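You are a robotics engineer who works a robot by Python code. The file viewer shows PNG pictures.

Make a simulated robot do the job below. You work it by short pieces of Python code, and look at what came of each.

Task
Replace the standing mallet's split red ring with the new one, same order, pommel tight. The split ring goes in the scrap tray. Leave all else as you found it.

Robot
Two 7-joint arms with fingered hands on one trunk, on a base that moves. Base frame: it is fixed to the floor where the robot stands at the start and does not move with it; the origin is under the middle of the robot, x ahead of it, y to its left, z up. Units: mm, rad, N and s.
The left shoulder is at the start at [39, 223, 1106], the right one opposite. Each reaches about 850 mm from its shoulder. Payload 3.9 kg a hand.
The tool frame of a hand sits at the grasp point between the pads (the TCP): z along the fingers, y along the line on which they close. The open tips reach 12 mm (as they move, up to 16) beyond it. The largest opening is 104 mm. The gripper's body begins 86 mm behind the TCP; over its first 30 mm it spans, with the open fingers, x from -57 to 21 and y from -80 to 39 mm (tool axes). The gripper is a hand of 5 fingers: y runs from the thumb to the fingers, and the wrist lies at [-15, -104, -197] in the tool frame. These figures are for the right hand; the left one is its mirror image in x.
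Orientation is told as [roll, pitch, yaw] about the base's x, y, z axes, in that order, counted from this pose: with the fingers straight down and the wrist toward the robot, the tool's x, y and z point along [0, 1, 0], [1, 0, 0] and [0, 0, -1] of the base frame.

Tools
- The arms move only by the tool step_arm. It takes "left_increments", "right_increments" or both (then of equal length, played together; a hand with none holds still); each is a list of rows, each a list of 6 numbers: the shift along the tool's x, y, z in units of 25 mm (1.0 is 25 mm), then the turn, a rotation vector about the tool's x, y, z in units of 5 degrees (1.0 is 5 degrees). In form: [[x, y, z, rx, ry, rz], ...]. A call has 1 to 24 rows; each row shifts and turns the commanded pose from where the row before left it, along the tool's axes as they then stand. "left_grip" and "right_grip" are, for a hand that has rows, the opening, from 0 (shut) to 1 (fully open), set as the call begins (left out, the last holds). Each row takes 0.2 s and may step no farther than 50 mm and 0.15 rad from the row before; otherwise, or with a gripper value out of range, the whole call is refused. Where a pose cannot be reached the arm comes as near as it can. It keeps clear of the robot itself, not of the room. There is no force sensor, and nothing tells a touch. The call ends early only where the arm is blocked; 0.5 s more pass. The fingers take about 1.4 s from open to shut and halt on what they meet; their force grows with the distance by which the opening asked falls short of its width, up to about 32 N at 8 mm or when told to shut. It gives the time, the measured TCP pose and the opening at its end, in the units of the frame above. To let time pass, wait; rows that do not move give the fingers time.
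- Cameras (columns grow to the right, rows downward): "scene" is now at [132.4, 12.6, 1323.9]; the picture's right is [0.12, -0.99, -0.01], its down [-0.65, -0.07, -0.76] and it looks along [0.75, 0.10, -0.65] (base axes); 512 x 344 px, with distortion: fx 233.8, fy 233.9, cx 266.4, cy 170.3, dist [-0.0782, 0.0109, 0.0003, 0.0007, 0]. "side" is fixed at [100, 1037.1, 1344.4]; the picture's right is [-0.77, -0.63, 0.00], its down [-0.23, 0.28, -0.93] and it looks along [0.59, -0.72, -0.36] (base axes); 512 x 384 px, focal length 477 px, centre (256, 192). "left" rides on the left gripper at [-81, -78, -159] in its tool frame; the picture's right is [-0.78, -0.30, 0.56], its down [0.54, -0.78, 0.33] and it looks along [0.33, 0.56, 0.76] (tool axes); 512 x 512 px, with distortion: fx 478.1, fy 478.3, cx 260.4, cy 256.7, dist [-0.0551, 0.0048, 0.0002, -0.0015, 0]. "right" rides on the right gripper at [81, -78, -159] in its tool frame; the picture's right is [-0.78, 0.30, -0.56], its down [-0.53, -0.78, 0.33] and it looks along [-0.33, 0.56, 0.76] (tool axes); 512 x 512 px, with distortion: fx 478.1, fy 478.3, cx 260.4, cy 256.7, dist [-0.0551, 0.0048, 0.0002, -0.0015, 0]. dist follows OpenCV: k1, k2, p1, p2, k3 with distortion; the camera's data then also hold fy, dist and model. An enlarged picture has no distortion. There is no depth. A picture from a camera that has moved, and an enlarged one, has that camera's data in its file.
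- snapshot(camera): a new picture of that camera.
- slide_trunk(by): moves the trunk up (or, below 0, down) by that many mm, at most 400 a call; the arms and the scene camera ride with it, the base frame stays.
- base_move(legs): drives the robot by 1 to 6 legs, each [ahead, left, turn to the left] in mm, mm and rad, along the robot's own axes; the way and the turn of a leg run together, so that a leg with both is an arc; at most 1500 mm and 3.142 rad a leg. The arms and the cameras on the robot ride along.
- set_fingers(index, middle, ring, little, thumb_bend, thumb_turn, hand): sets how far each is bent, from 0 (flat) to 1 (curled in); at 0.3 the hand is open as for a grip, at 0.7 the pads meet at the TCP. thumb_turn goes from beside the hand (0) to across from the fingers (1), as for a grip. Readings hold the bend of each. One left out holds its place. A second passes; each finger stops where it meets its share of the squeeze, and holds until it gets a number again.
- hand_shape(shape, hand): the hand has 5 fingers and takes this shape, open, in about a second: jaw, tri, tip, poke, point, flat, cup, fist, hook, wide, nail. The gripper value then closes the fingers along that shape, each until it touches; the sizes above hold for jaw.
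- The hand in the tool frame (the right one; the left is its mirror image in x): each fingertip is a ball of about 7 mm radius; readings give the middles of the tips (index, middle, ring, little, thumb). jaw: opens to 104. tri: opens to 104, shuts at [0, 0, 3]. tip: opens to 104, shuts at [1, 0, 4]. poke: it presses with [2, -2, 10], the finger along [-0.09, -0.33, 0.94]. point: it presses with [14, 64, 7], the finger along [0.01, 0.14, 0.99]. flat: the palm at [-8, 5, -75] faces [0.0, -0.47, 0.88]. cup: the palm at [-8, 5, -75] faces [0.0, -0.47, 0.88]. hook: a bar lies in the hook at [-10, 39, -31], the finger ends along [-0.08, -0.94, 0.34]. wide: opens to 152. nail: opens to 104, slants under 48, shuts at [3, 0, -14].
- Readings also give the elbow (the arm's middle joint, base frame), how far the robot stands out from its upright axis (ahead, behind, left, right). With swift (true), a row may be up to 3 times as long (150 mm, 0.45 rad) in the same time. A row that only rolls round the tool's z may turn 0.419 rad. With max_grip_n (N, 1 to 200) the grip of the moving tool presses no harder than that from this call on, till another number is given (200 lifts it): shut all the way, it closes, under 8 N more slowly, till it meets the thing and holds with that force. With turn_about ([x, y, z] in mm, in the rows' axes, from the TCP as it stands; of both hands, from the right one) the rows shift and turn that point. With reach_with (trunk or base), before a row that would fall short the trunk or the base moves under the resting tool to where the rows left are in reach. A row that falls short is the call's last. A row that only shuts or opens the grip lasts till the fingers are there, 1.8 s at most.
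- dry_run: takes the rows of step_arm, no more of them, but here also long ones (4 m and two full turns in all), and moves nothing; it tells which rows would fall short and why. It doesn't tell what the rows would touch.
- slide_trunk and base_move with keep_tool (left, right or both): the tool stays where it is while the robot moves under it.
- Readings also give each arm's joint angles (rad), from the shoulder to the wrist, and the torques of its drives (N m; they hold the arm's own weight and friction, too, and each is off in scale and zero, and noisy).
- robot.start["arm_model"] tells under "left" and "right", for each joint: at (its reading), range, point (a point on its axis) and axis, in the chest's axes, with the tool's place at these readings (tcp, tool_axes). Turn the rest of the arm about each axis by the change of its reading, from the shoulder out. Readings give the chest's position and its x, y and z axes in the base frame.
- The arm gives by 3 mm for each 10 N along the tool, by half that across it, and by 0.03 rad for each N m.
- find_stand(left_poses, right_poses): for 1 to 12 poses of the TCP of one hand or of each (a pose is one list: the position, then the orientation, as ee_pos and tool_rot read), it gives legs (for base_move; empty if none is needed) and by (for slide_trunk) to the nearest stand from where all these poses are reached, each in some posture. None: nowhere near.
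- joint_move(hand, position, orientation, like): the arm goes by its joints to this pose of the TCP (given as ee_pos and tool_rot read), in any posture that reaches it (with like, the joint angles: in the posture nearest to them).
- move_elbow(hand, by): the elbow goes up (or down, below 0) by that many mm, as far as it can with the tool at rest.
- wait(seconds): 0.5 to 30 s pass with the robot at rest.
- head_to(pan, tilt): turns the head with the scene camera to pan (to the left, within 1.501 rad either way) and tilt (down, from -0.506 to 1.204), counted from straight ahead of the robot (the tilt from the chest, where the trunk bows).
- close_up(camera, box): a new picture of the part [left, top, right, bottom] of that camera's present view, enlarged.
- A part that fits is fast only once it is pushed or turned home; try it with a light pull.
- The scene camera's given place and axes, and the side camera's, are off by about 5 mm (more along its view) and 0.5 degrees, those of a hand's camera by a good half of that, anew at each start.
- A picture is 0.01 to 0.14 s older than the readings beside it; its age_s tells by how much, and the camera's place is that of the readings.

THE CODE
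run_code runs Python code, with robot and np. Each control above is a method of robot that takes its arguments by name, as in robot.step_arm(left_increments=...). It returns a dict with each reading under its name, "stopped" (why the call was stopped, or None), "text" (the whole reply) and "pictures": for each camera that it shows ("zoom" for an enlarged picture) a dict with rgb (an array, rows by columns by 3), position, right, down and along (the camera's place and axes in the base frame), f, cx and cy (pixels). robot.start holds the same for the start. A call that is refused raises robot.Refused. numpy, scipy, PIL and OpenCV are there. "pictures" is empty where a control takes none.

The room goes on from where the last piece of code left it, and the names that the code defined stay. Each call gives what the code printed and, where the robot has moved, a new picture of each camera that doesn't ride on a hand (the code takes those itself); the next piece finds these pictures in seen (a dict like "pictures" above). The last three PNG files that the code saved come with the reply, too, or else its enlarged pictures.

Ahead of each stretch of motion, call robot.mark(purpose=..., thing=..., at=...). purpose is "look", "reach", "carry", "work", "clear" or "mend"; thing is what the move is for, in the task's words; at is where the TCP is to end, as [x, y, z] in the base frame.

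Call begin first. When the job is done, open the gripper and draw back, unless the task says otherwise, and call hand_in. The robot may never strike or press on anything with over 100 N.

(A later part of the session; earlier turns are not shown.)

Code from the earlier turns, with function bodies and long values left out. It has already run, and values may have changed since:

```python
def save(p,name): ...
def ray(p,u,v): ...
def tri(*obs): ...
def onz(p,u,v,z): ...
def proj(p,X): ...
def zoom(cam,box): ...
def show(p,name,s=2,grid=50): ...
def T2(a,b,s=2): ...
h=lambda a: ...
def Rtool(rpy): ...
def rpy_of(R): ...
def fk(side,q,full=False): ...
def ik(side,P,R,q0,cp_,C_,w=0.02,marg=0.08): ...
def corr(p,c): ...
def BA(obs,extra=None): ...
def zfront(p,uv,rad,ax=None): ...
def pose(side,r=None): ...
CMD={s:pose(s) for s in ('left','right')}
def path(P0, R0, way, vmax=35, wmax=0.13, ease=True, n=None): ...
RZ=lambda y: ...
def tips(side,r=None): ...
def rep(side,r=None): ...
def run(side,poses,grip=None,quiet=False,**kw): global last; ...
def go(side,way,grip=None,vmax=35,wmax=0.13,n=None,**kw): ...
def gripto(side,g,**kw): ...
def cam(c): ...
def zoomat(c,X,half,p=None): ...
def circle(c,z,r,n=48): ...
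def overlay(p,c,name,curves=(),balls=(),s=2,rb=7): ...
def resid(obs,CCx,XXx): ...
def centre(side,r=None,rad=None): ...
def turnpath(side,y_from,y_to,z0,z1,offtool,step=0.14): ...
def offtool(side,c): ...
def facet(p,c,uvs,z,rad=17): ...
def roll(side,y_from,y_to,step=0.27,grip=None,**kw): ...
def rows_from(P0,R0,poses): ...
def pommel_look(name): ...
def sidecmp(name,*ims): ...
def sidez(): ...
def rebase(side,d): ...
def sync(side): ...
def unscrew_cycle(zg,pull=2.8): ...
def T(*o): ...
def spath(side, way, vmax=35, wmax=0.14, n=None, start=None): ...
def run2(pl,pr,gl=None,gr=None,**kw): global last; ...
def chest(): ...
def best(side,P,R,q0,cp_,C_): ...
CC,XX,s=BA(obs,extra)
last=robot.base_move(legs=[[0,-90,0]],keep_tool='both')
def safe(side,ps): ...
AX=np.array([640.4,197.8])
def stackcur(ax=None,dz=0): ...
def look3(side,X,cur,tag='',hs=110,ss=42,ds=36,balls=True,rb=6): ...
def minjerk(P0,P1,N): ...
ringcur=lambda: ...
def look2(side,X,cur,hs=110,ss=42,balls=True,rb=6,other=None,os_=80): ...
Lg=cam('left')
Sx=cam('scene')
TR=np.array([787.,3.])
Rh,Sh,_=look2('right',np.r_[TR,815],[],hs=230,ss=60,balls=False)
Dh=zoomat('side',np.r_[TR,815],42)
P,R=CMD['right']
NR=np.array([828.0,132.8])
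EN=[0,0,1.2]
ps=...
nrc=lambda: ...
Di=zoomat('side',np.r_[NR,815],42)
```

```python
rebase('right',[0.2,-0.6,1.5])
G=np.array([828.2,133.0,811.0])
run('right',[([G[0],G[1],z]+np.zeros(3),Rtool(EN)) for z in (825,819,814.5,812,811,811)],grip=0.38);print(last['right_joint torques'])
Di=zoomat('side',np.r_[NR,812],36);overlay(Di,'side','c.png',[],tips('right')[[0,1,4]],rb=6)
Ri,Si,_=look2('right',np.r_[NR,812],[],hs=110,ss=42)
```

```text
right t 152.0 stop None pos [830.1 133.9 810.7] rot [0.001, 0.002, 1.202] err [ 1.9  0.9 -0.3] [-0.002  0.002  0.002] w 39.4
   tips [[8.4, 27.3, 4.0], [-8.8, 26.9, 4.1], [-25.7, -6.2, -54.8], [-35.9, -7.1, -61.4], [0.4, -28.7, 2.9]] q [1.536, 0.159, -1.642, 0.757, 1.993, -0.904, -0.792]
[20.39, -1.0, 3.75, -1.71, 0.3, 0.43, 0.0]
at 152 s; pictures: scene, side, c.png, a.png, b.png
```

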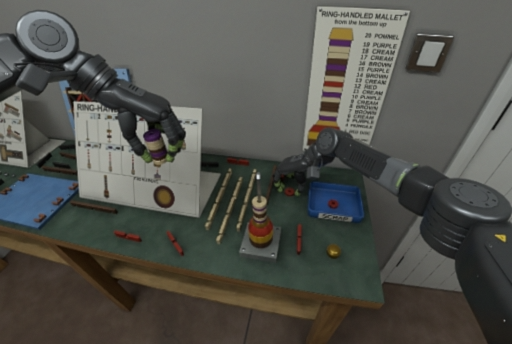

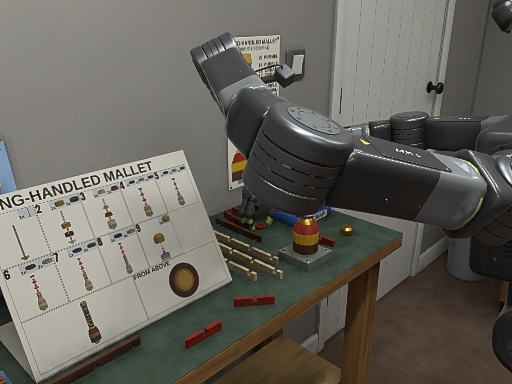

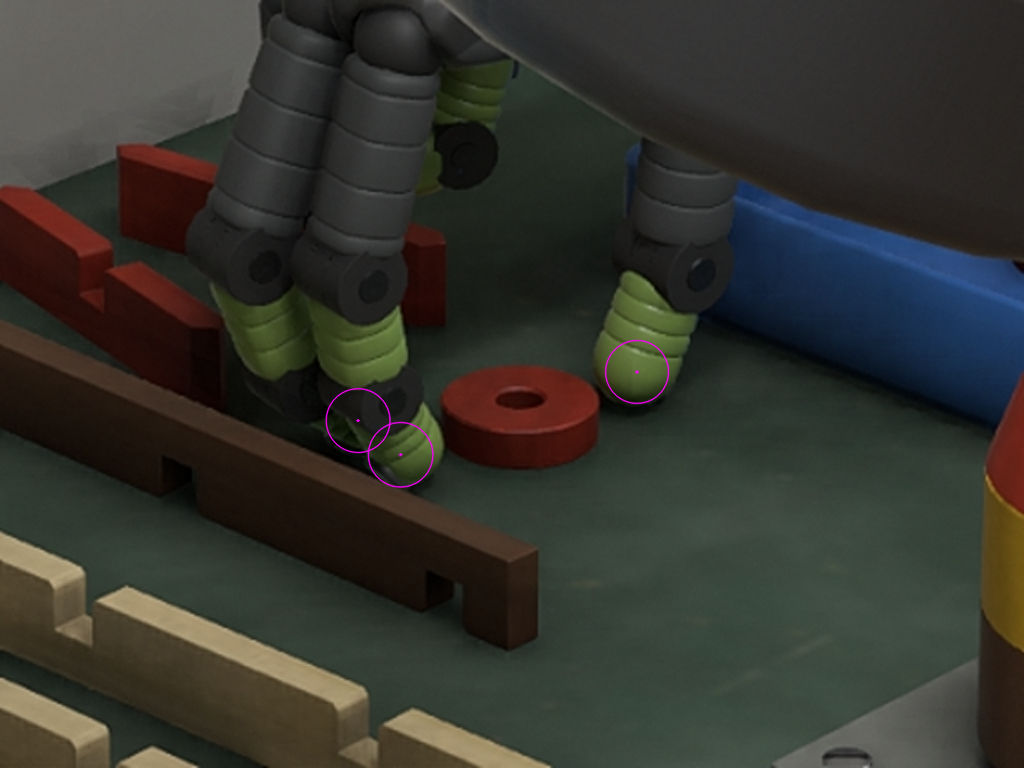

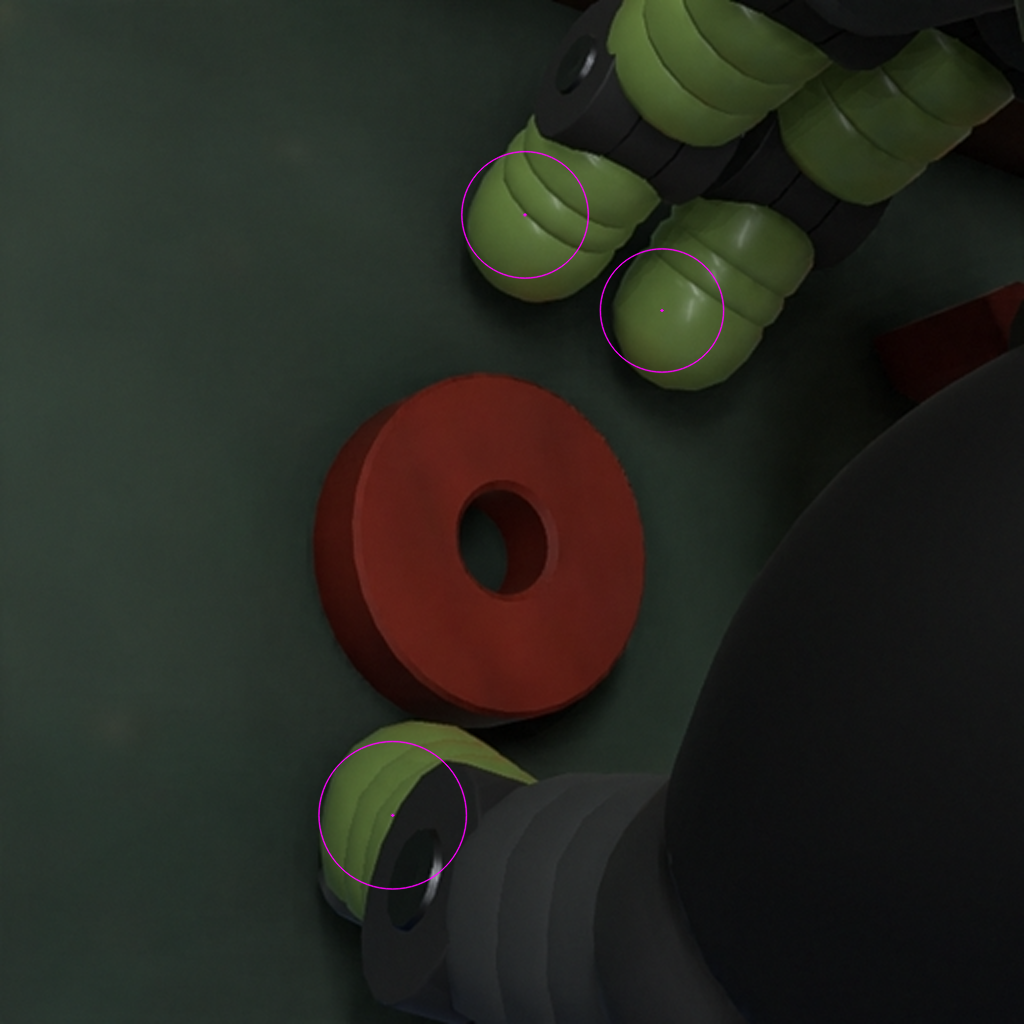

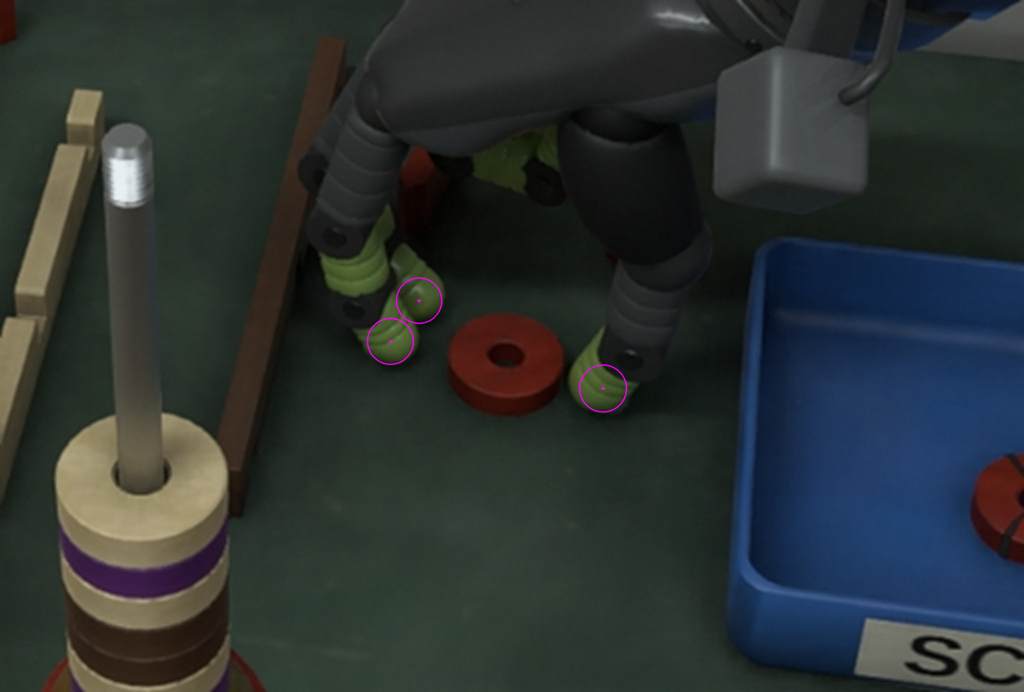

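```python
P,R=CMD['right'];run('right',[(P+[-1.0,-1.2,-0.3],R)],quiet=True)
gripto('right',0,max_grip_n=6);print(centre('right'))
robot.mark(purpose='carry',thing='new red ring (onto the rod)',at=[640,198,974])
P,R=CMD['right'];run('right',[(P+[0,0,dz],R) for dz in (0,2,6,13,21,28)]);print(centre('right'))
X=pose('right')[0]-[0,0,4]
Ri,Si,_=look2('right',X,[],hs=110,ss=42,balls=False)
Di=zoomat('side',X,36);overlay(Di,'side','c.png',[],[],rb=6)
```

```text
right t 153.6 stop None pos [827.8 133.7 811.6] rot [0.001, 0.0, 1.202] err [0.6 1.9 0.9] [0.    0.001 0.002] w 23.5
   tips [[9.3, 16.8, 4.9], [-8.6, 19.1, 4.5], [-25.7, -6.2, -54.8], [-35.9, -7.1, -61.4], [0.1, -23.0, 2.7]] q [1.536, 0.166, -1.642, 0.771, 1.99, -0.899, -0.784]
(array([829.26, 131.51]), np.float64(21.6), array([806.7, 807.1, 808.9]))
right t 155.3 stop None pos [828.6 133.  840.6] rot [0.001, 0.002, 1.202] err [1.4 1.2 1.9] [-0.002  0.002  0.002] w 21.0
   tips [[9.0, 15.8, 3.9], [-9.0, 17.1, 4.7], [-25.2, -5.7, -65.4], [-37.5, -5.6, -69.4], [0.3, -21.9, 2.6]] q [1.578, 0.185, -1.63, 0.81, 1.976, -0.932, -0.742]
(array([829.21, 130.96]), np.float64(20.29), array([836.7, 835.9, 838. ]))
at 155 s; pictures: scene, side, a.png, b.png, c.png
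```

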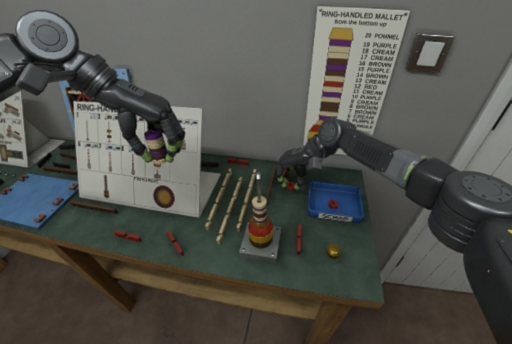

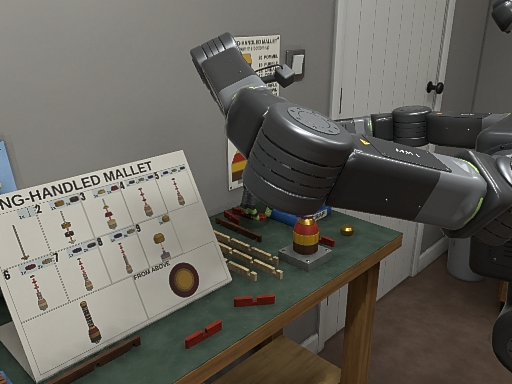

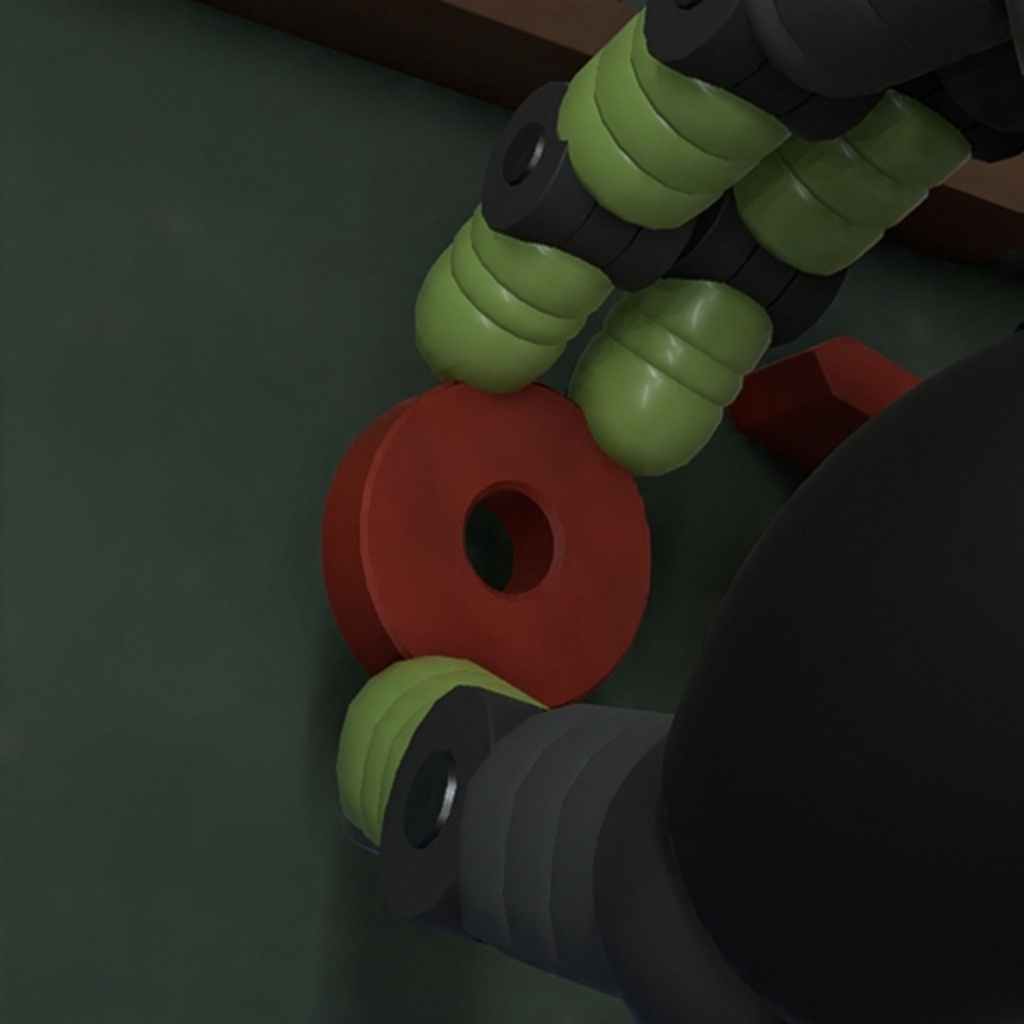

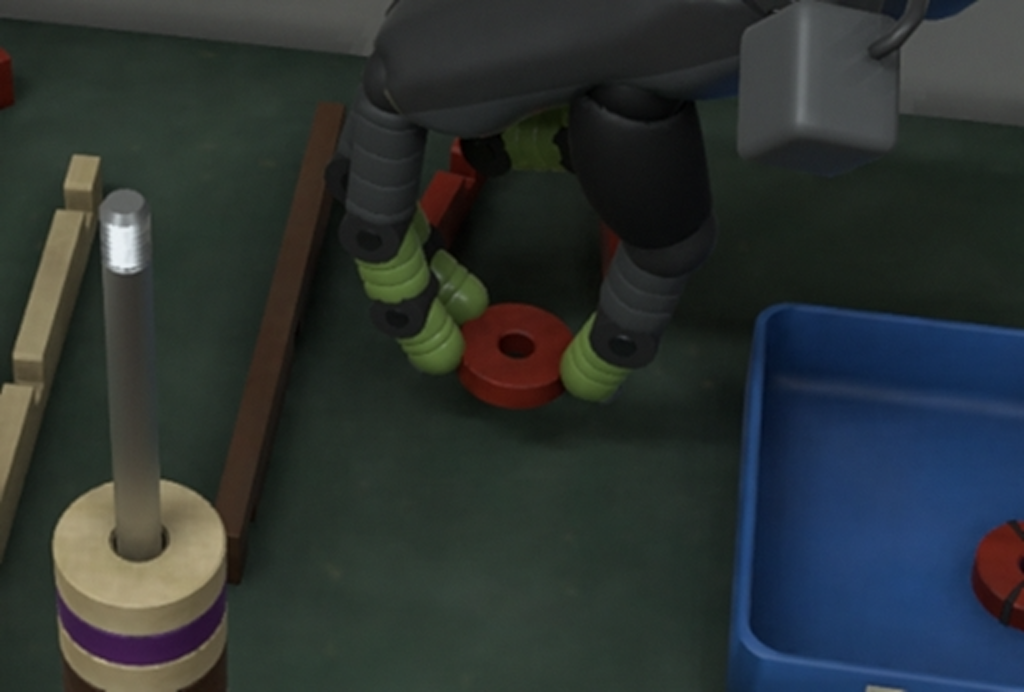

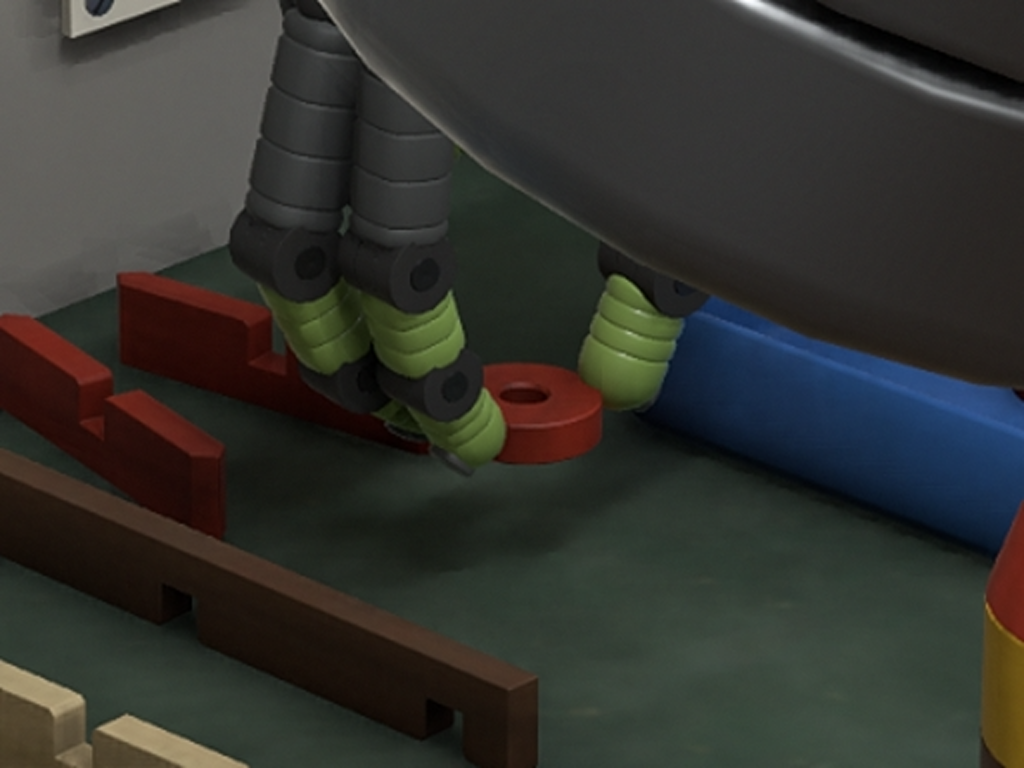

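```python
hc=T(('right',Ri,(514,540)),('scene',Si,(516,345)),('side',Di,(524,393)));P,R=pose('right');HT=R.T@(hc[0]-P);print(hc,HT)
rebase('right',[1.0,1.0,1.2])
EN=[0,0,1.3];Rn=Rtool(EN)
G=np.r_[AX,1042.5+10+8]-Rn@HT;print(G)
ps=safe('right',spath('right',[([815,136,960],[0,0,1.22]),([740,165,1065],[0,0,1.27]),(G+[12,-4,8],EN),(G,EN)],vmax=30))
run('right',ps+[ps[-1]]*2)
X=np.r_[AX,1048]
Rj,Sj,Lj=look2('right',X,[],hs=90,ss=40,balls=False,other='left',os_=60)
```

```text
(array([828.9, 130.6, 835.4]), [0.6, 0.6, 0.5]) [-1.15  -2.12   5.203]
[ 639.859  200.15  1065.703]
right t 158.8 stop None pos [ 640.3  198.7 1063.4] rot [-0.004, 0.002, 1.295] err [ 0.4 -1.5 -2.3] [-0.003 -0.003 -0.005] w 19.9
   tips [[9.8, 16.0, 3.3], [-9.0, 17.1, 4.7], [-24.4, -4.0, -65.5], [-36.2, -4.7, -70.7], [-1.2, -21.2, 3.4]] q [2.086, 0.361, -1.63, 1.607, 1.995, -1.002, -0.061]
at 159 s; pictures: scene, side, a.png, b.png, c.png
```

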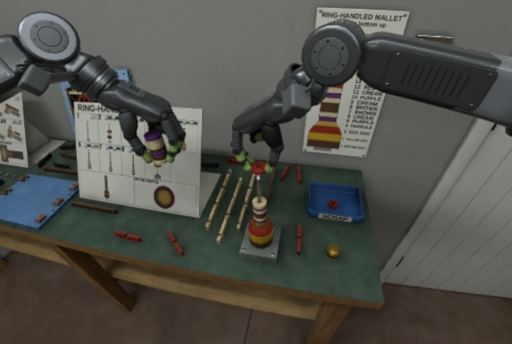

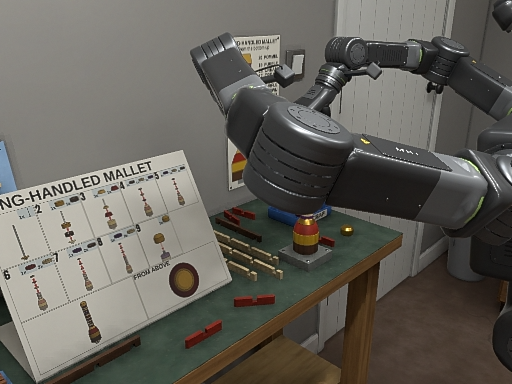

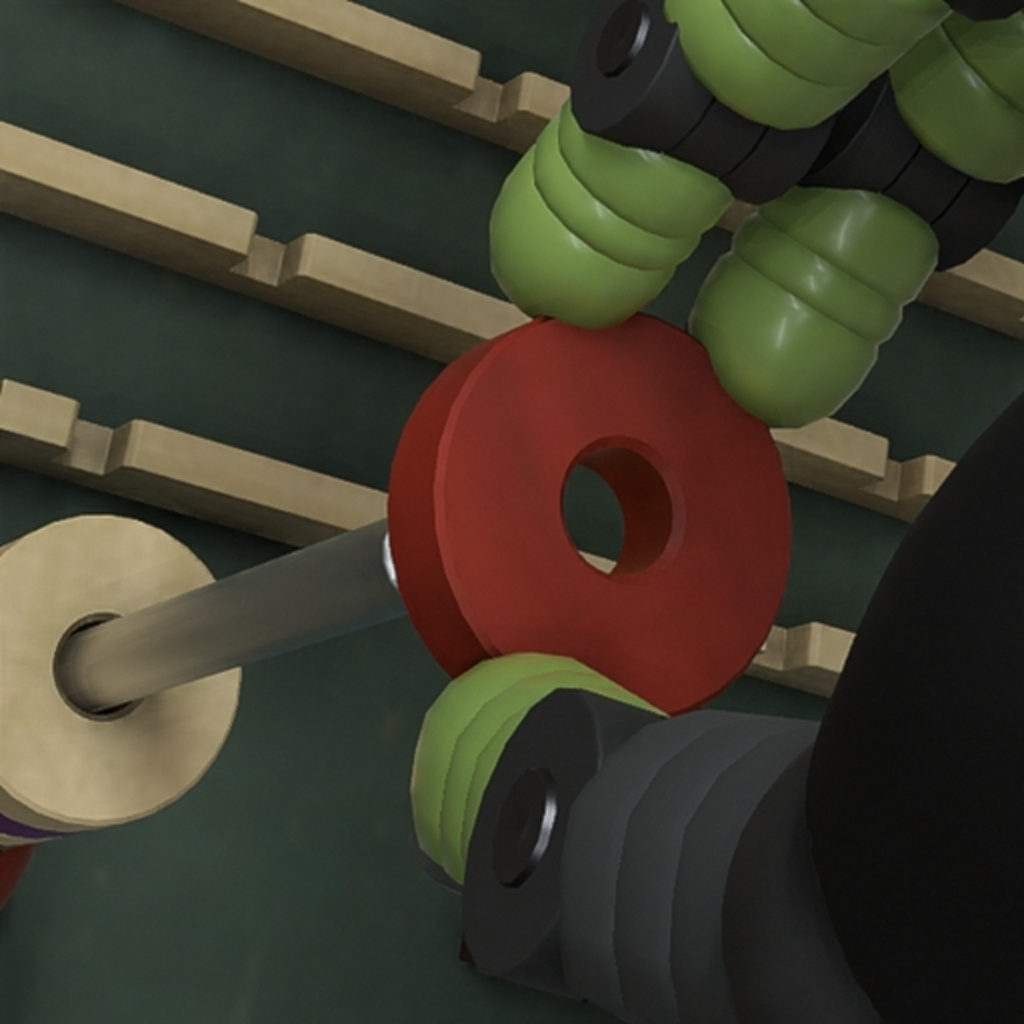

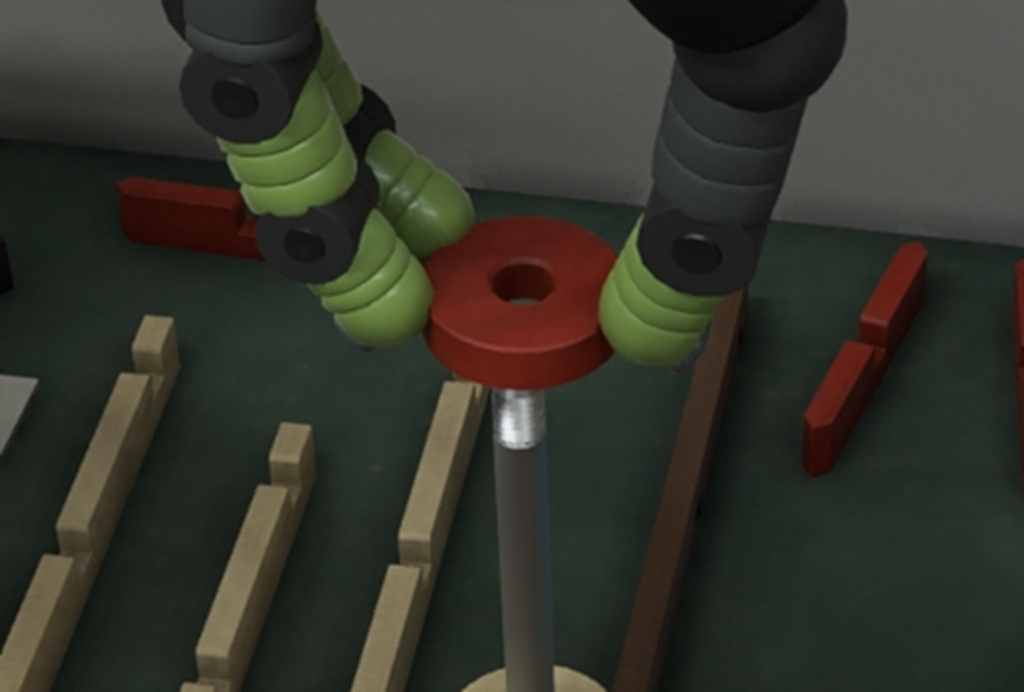

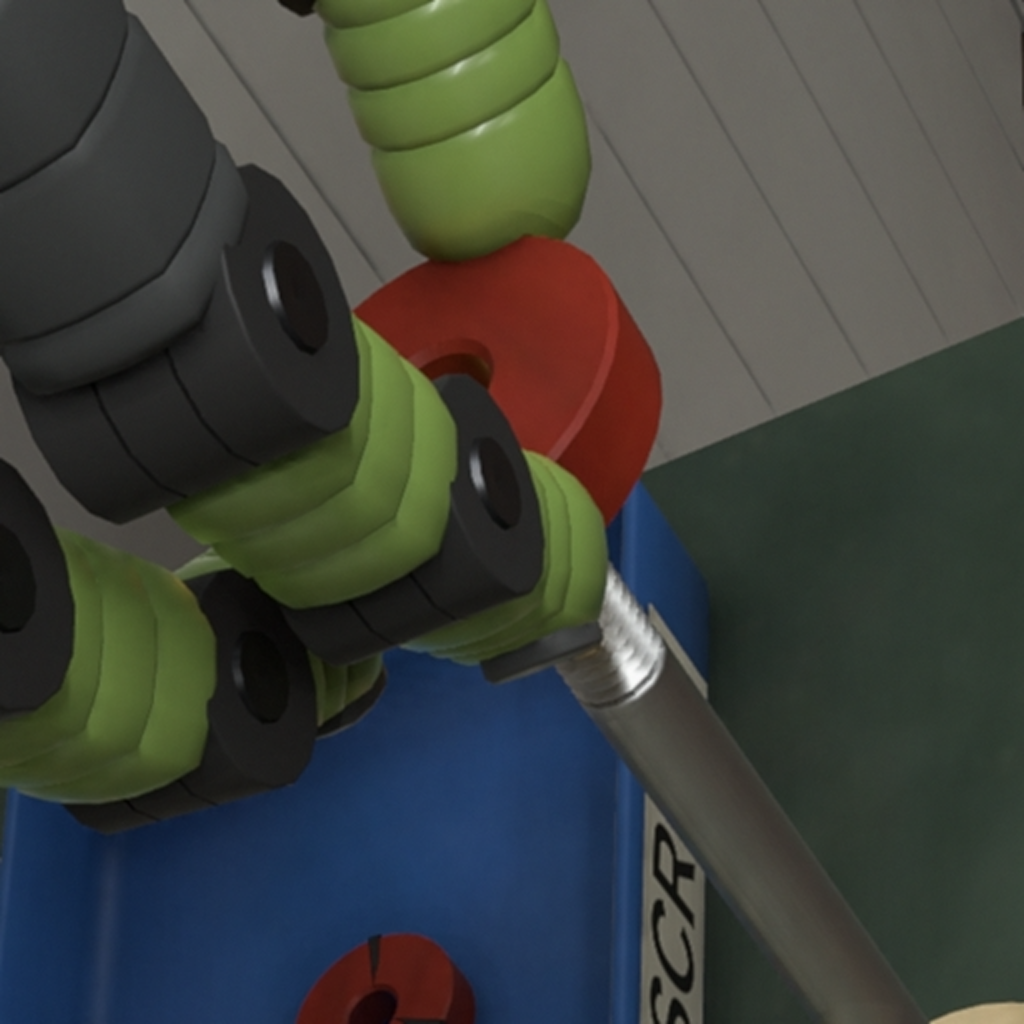

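```python
def plane_off(c,p,edgeA,edgeB,pts,depthpt,half=0):
    # rod edges (two points each) -> mid plane; returns normal and offset of pixel pts (centre, or silhouette with radius half)
    q=corr(p,CC[c]);ns=[]
    for e in (edgeA,edgeB):
        n=np.cross(ray(q,*h(e[0]))[1],ray(q,*h(e[1]))[1]);ns.append(n/np.linalg.norm(n))
    if ns[0]@ns[1]<0:ns[1]=-ns[1]
    n=ns[0]+ns[1];n/=np.linalg.norm(n)
    o,d=ray(q,*h(pts));D=np.linalg.norm(depthpt-o)
    v=(n@d)*D
    if half:v=v*np.sqrt(1-(half/D)**2)-np.sign(v)*half
    return n,v
def solve_off(L):
    A=np.array([n[:2] for n,v in L]);b=np.array([v for n,v in L]);x=np.linalg.lstsq(A,b,rcond=None)[0]
    print([(n.round(3).tolist(),round(v,2)) for n,v in L],'->',x.round(2),'res',(A@x-b).round(2));return x
Xr=np.r_[AX,1058]
d=solve_off([plane_off('scene',Sj,[(493,400),(505,680)],[(546,400),(553,680)],(523,281),Xr),
 plane_off('right',Rj,[(120,615),(387,519)],[(135,702),(405,613)],(622,507),Xr),
 plane_off('left',Lj,[(590,718),(820,1020)],[(668,655),(928,1020)],(632,318),Xr,15)])
print(T(('right',Rj,(622,507)),('scene',Sj,(523,281))))
```

```text
[([-0.156, 0.988, 0.007], np.float64(-1.08)), ([0.47, -0.882, -0.002], np.float64(1.28)), ([0.921, 0.39, -0.012], np.float64(-0.25))] -> [ 0.27 -1.18] res [-0.12 -0.12  0.04]
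(array([ 645. ,  197.2, 1056.5]), [0.1, 0.1])
at 159 s; pictures: none, as the robot has not moved
```

```python
P,R=CMD['right'];P=P+[-d[0],-d[1],0]
run('right',[(P-[0,0,dz],R) for dz in (1,3,6,9,12,15,19,24,28)])
X=np.r_[AX,1035]
Rj,Sj,Lj=look2('right',X,[],hs=90,ss=40,balls=False,other='left',os_=60)
```

```text
right t 161.1 stop None pos [ 639.5  200.3 1034.6] rot [-0.002, 0.004, 1.295] err [-0.1 -1.  -3.1] [-0.004 -0.001 -0.005] w 20.7
   tips [[9.2, 16.3, 3.4], [-8.6, 18.7, 3.9], [-24.9, -4.9, -64.6], [-37.4, -5.1, -70.1], [0.7, -22.2, 3.1]] q [2.044, 0.363, -1.655, 1.648, 1.939, -0.951, -0.035]
at 161 s; pictures: scene, side, a.png, b.png, c.png
```

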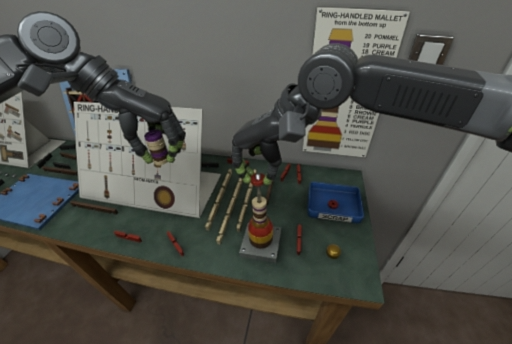

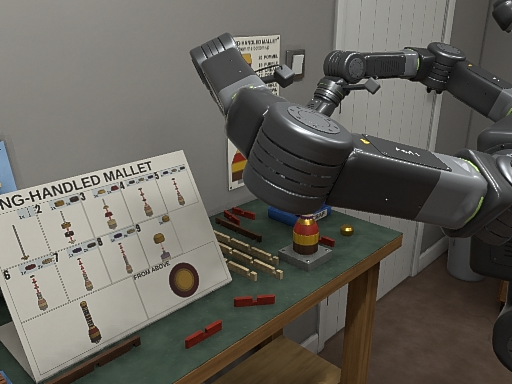

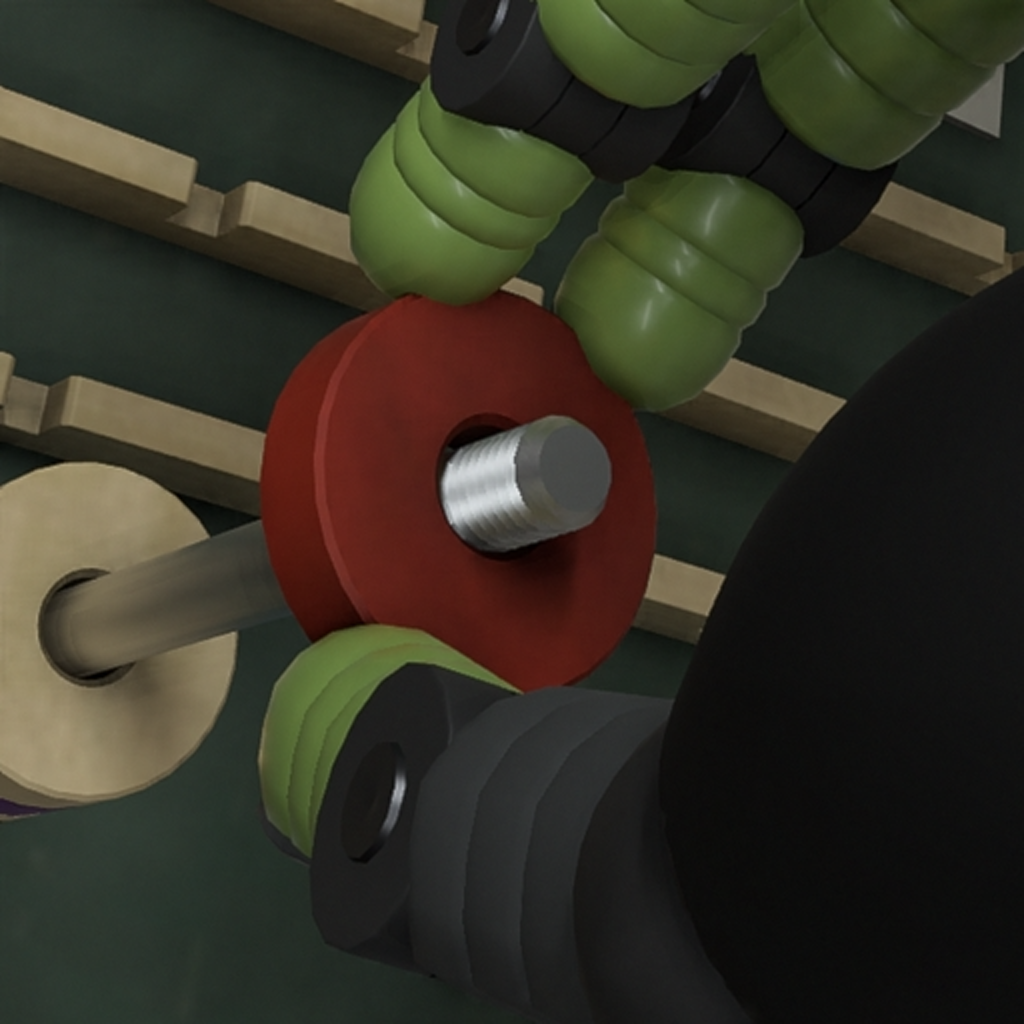

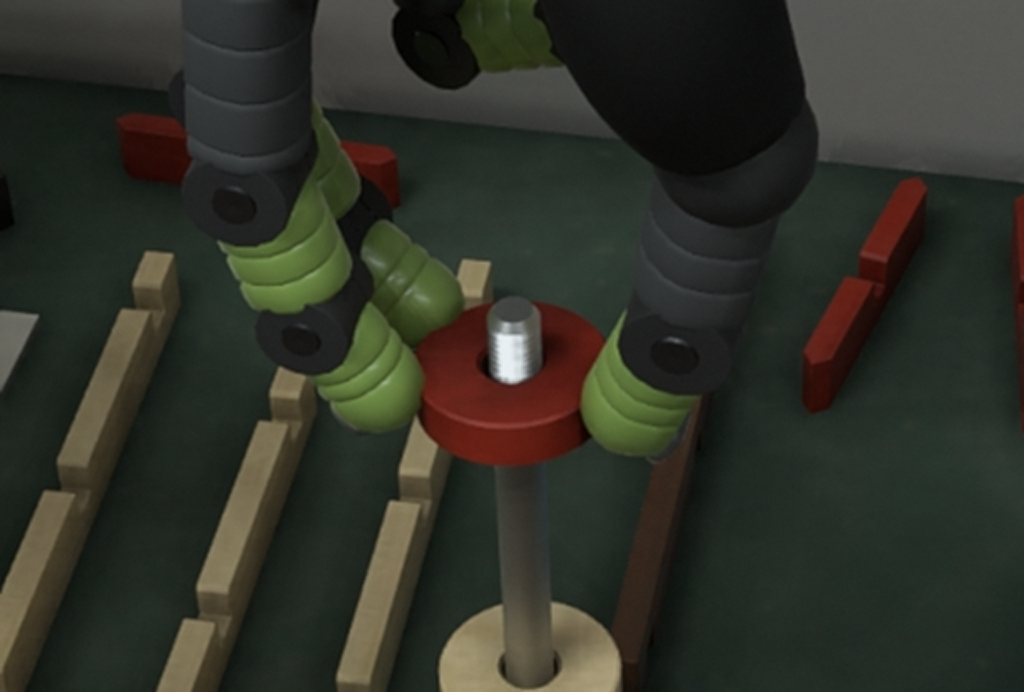

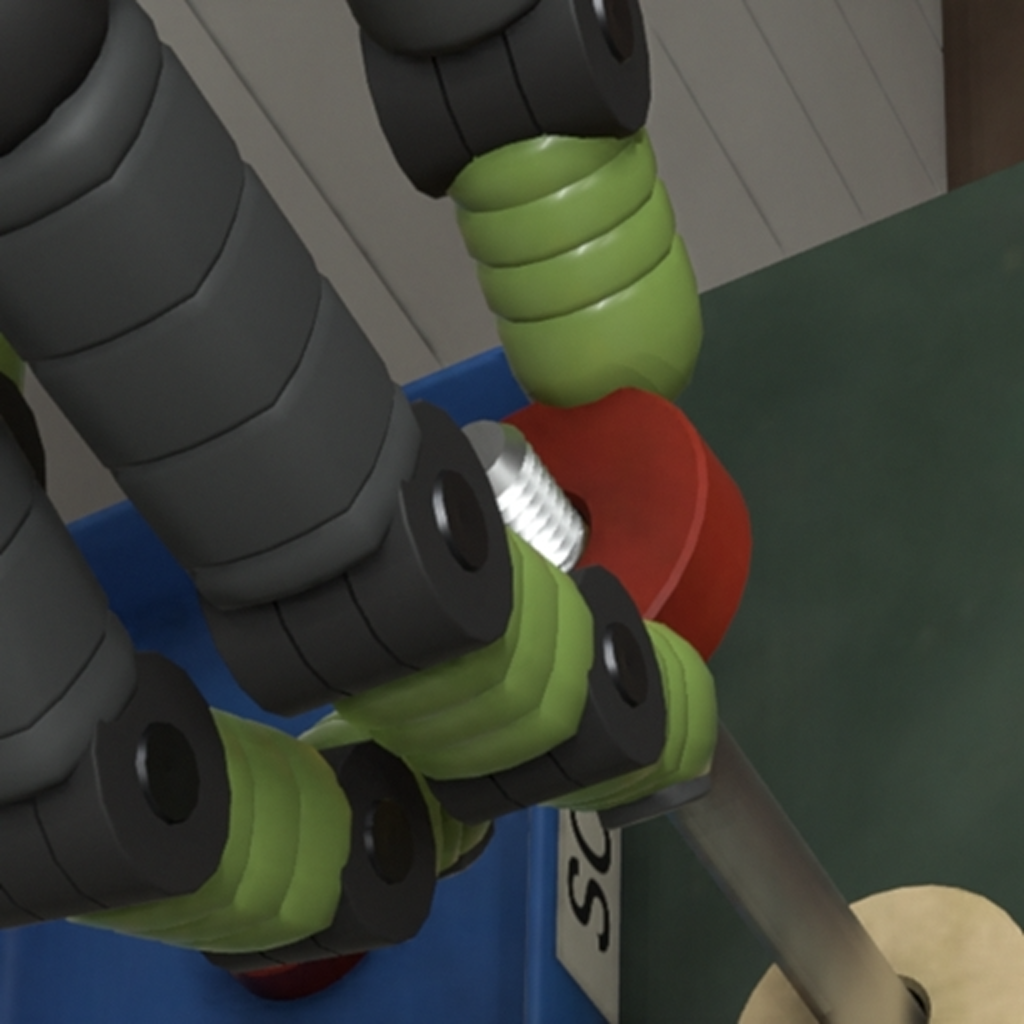

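```python
P,R=CMD['right'];P=P+[0.2,-0.7,0]
run('right',safe('right',[(P-[0,0,dz],R) for dz in (3,9,17,26,35,43,50,54,56.5,57.5)]))
X=np.r_[AX,985]
Rj,Sj,Lj=look2('right',X,ringcur(),hs=120,ss=45,balls=False,other='left',os_=70)
```

```text
right t 163.5 stop None pos [640.  201.1 977.8] rot [-0.004, 0.002, 1.295] err [ 0.2  0.5 -2.4] [-0.003 -0.003 -0.005] w 21.2
   tips [[9.2, 15.7, 4.5], [-8.1, 18.2, 4.2], [-24.7, -4.6, -62.9], [-35.5, -6.2, -68.9], [-1.0, -22.1, 2.2]] q [1.976, 0.368, -1.733, 1.702, 1.845, -0.843, -0.002]
at 164 s; pictures: scene, side, a.png, b.png, c.png
```

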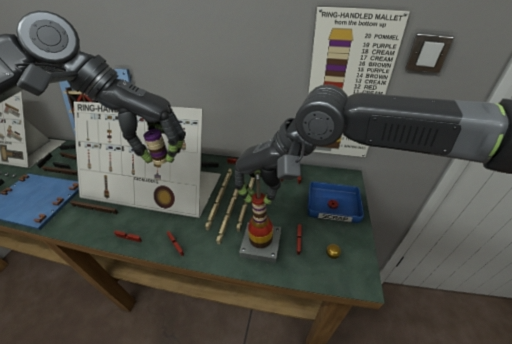

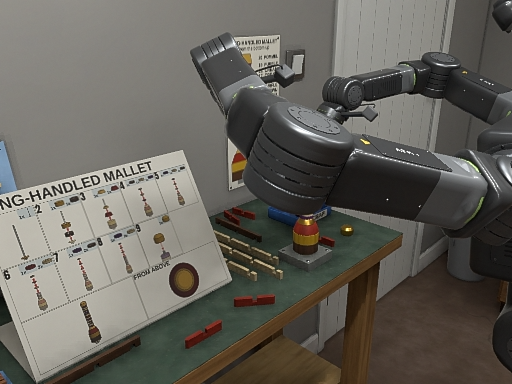

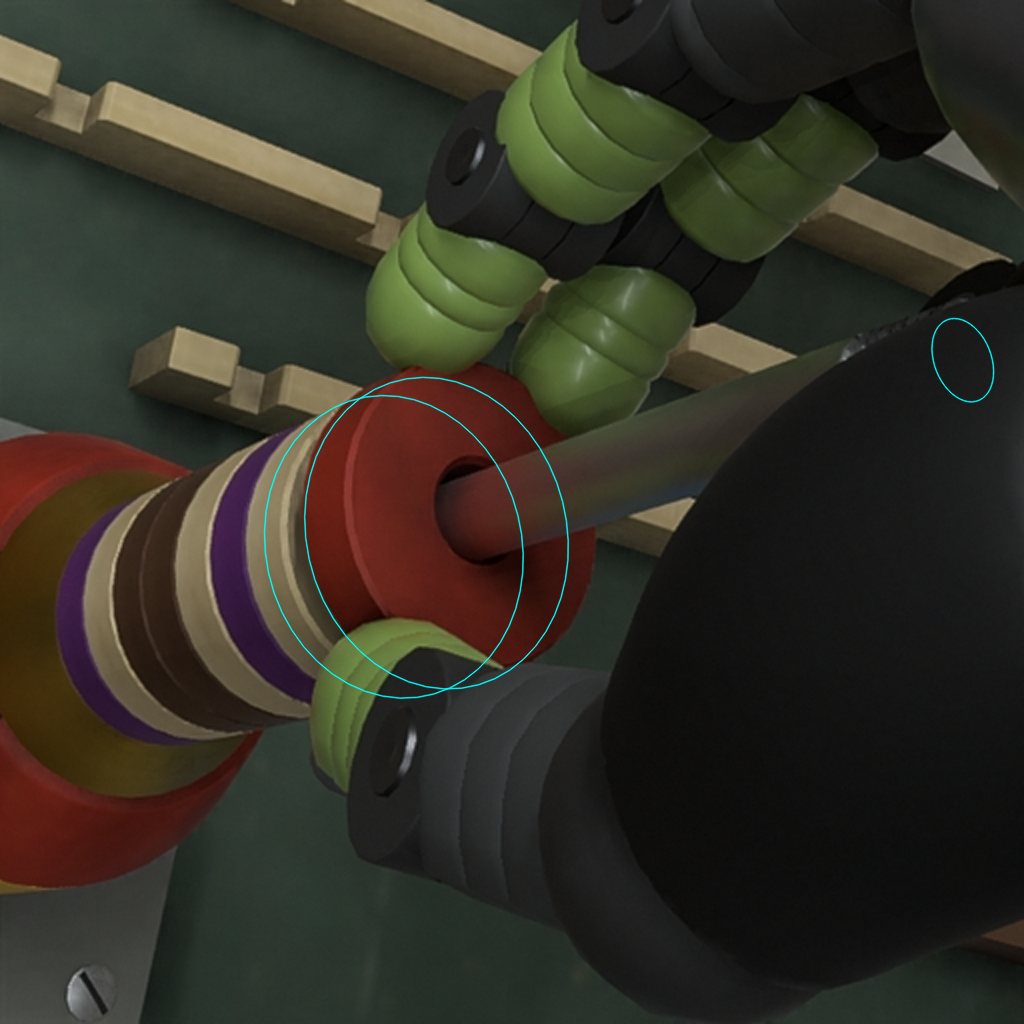

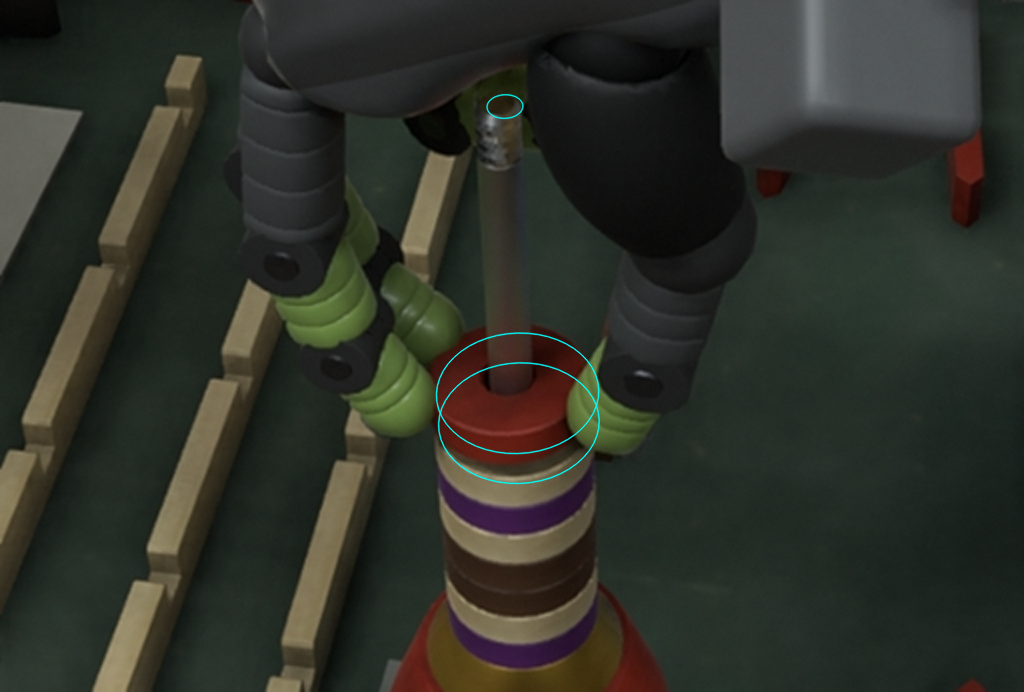

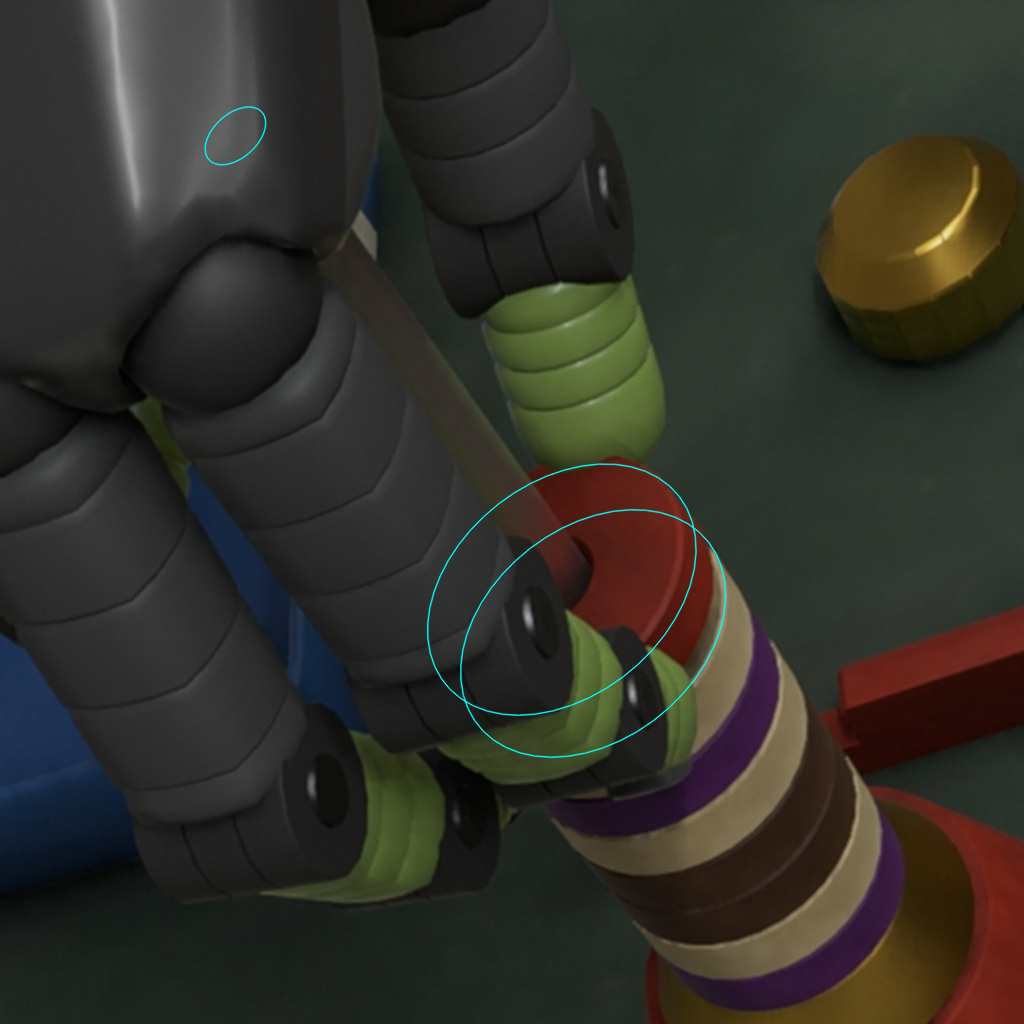

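```python
P,R=CMD['right'];run('right',[(P+[0,-0.8,-1.2],R),(P+[0,-1.4,-2.2],R)],quiet=True)
robot.mark(purpose='clear',thing='new red ring',at=[632,15,1060])
run('right',[CMD['right']]*3,grip=0.5,quiet=True)
rebase('right',[0.2,0.3,-2.4])
P,R=CMD['right']
ps=safe('right',spath('right',[([P[0],P[1],1040],1.3),([639,175,1074],1.32),([632,18,1060],1.45)],vmax=26))
run('right',ps+[ps[-1]])
Sk=zoomat('scene',np.r_[AX,990],45);overlay(Sk,'scene','b.png',ringcur(),[])
Lk=zoomat('left',pose('left')[0]+[0,0,8],150);show(Lk,'a.png')
Sk2=zoomat('scene',pose('left')[0]+[0,0,20],45);show(Sk2,'c.png')
rep('left')
```

```text
right t 169.1 stop None pos [ 631.9   17.  1060. ] rot [-0.003, -0.004, 1.449] err [-0.1 -1.   0. ] [ 0.004 -0.003 -0.001] w 51.8
   tips [[9.2, 33.0, 3.5], [-8.3, 33.6, 3.9], [-24.9, -6.4, -55.8], [-37.1, -8.0, -61.4], [0.1, -33.9, 3.3]] q [2.004, 0.829, -1.538, 1.745, 2.157, -1.229, -0.524]
left t 169.1 stop None pos [ 633.5  379.4 1077.4] rot [-0.07, 0.003, -1.252] err [ 1.5  1.4 -0.6] [ 0.003  0.001 -0.002] w 24.2
   tips [[-9.1, 18.1, 4.4], [8.1, 17.8, 4.6], [25.4, -5.6, -63.1], [36.9, -7.4, -68.2], [-1.3, -21.3, 3.1]] q [-0.848, 2.072, 1.267, 1.669, 2.323, -1.311, -0.642]
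at 169 s; pictures: scene, side, b.png, a.png, c.png
```

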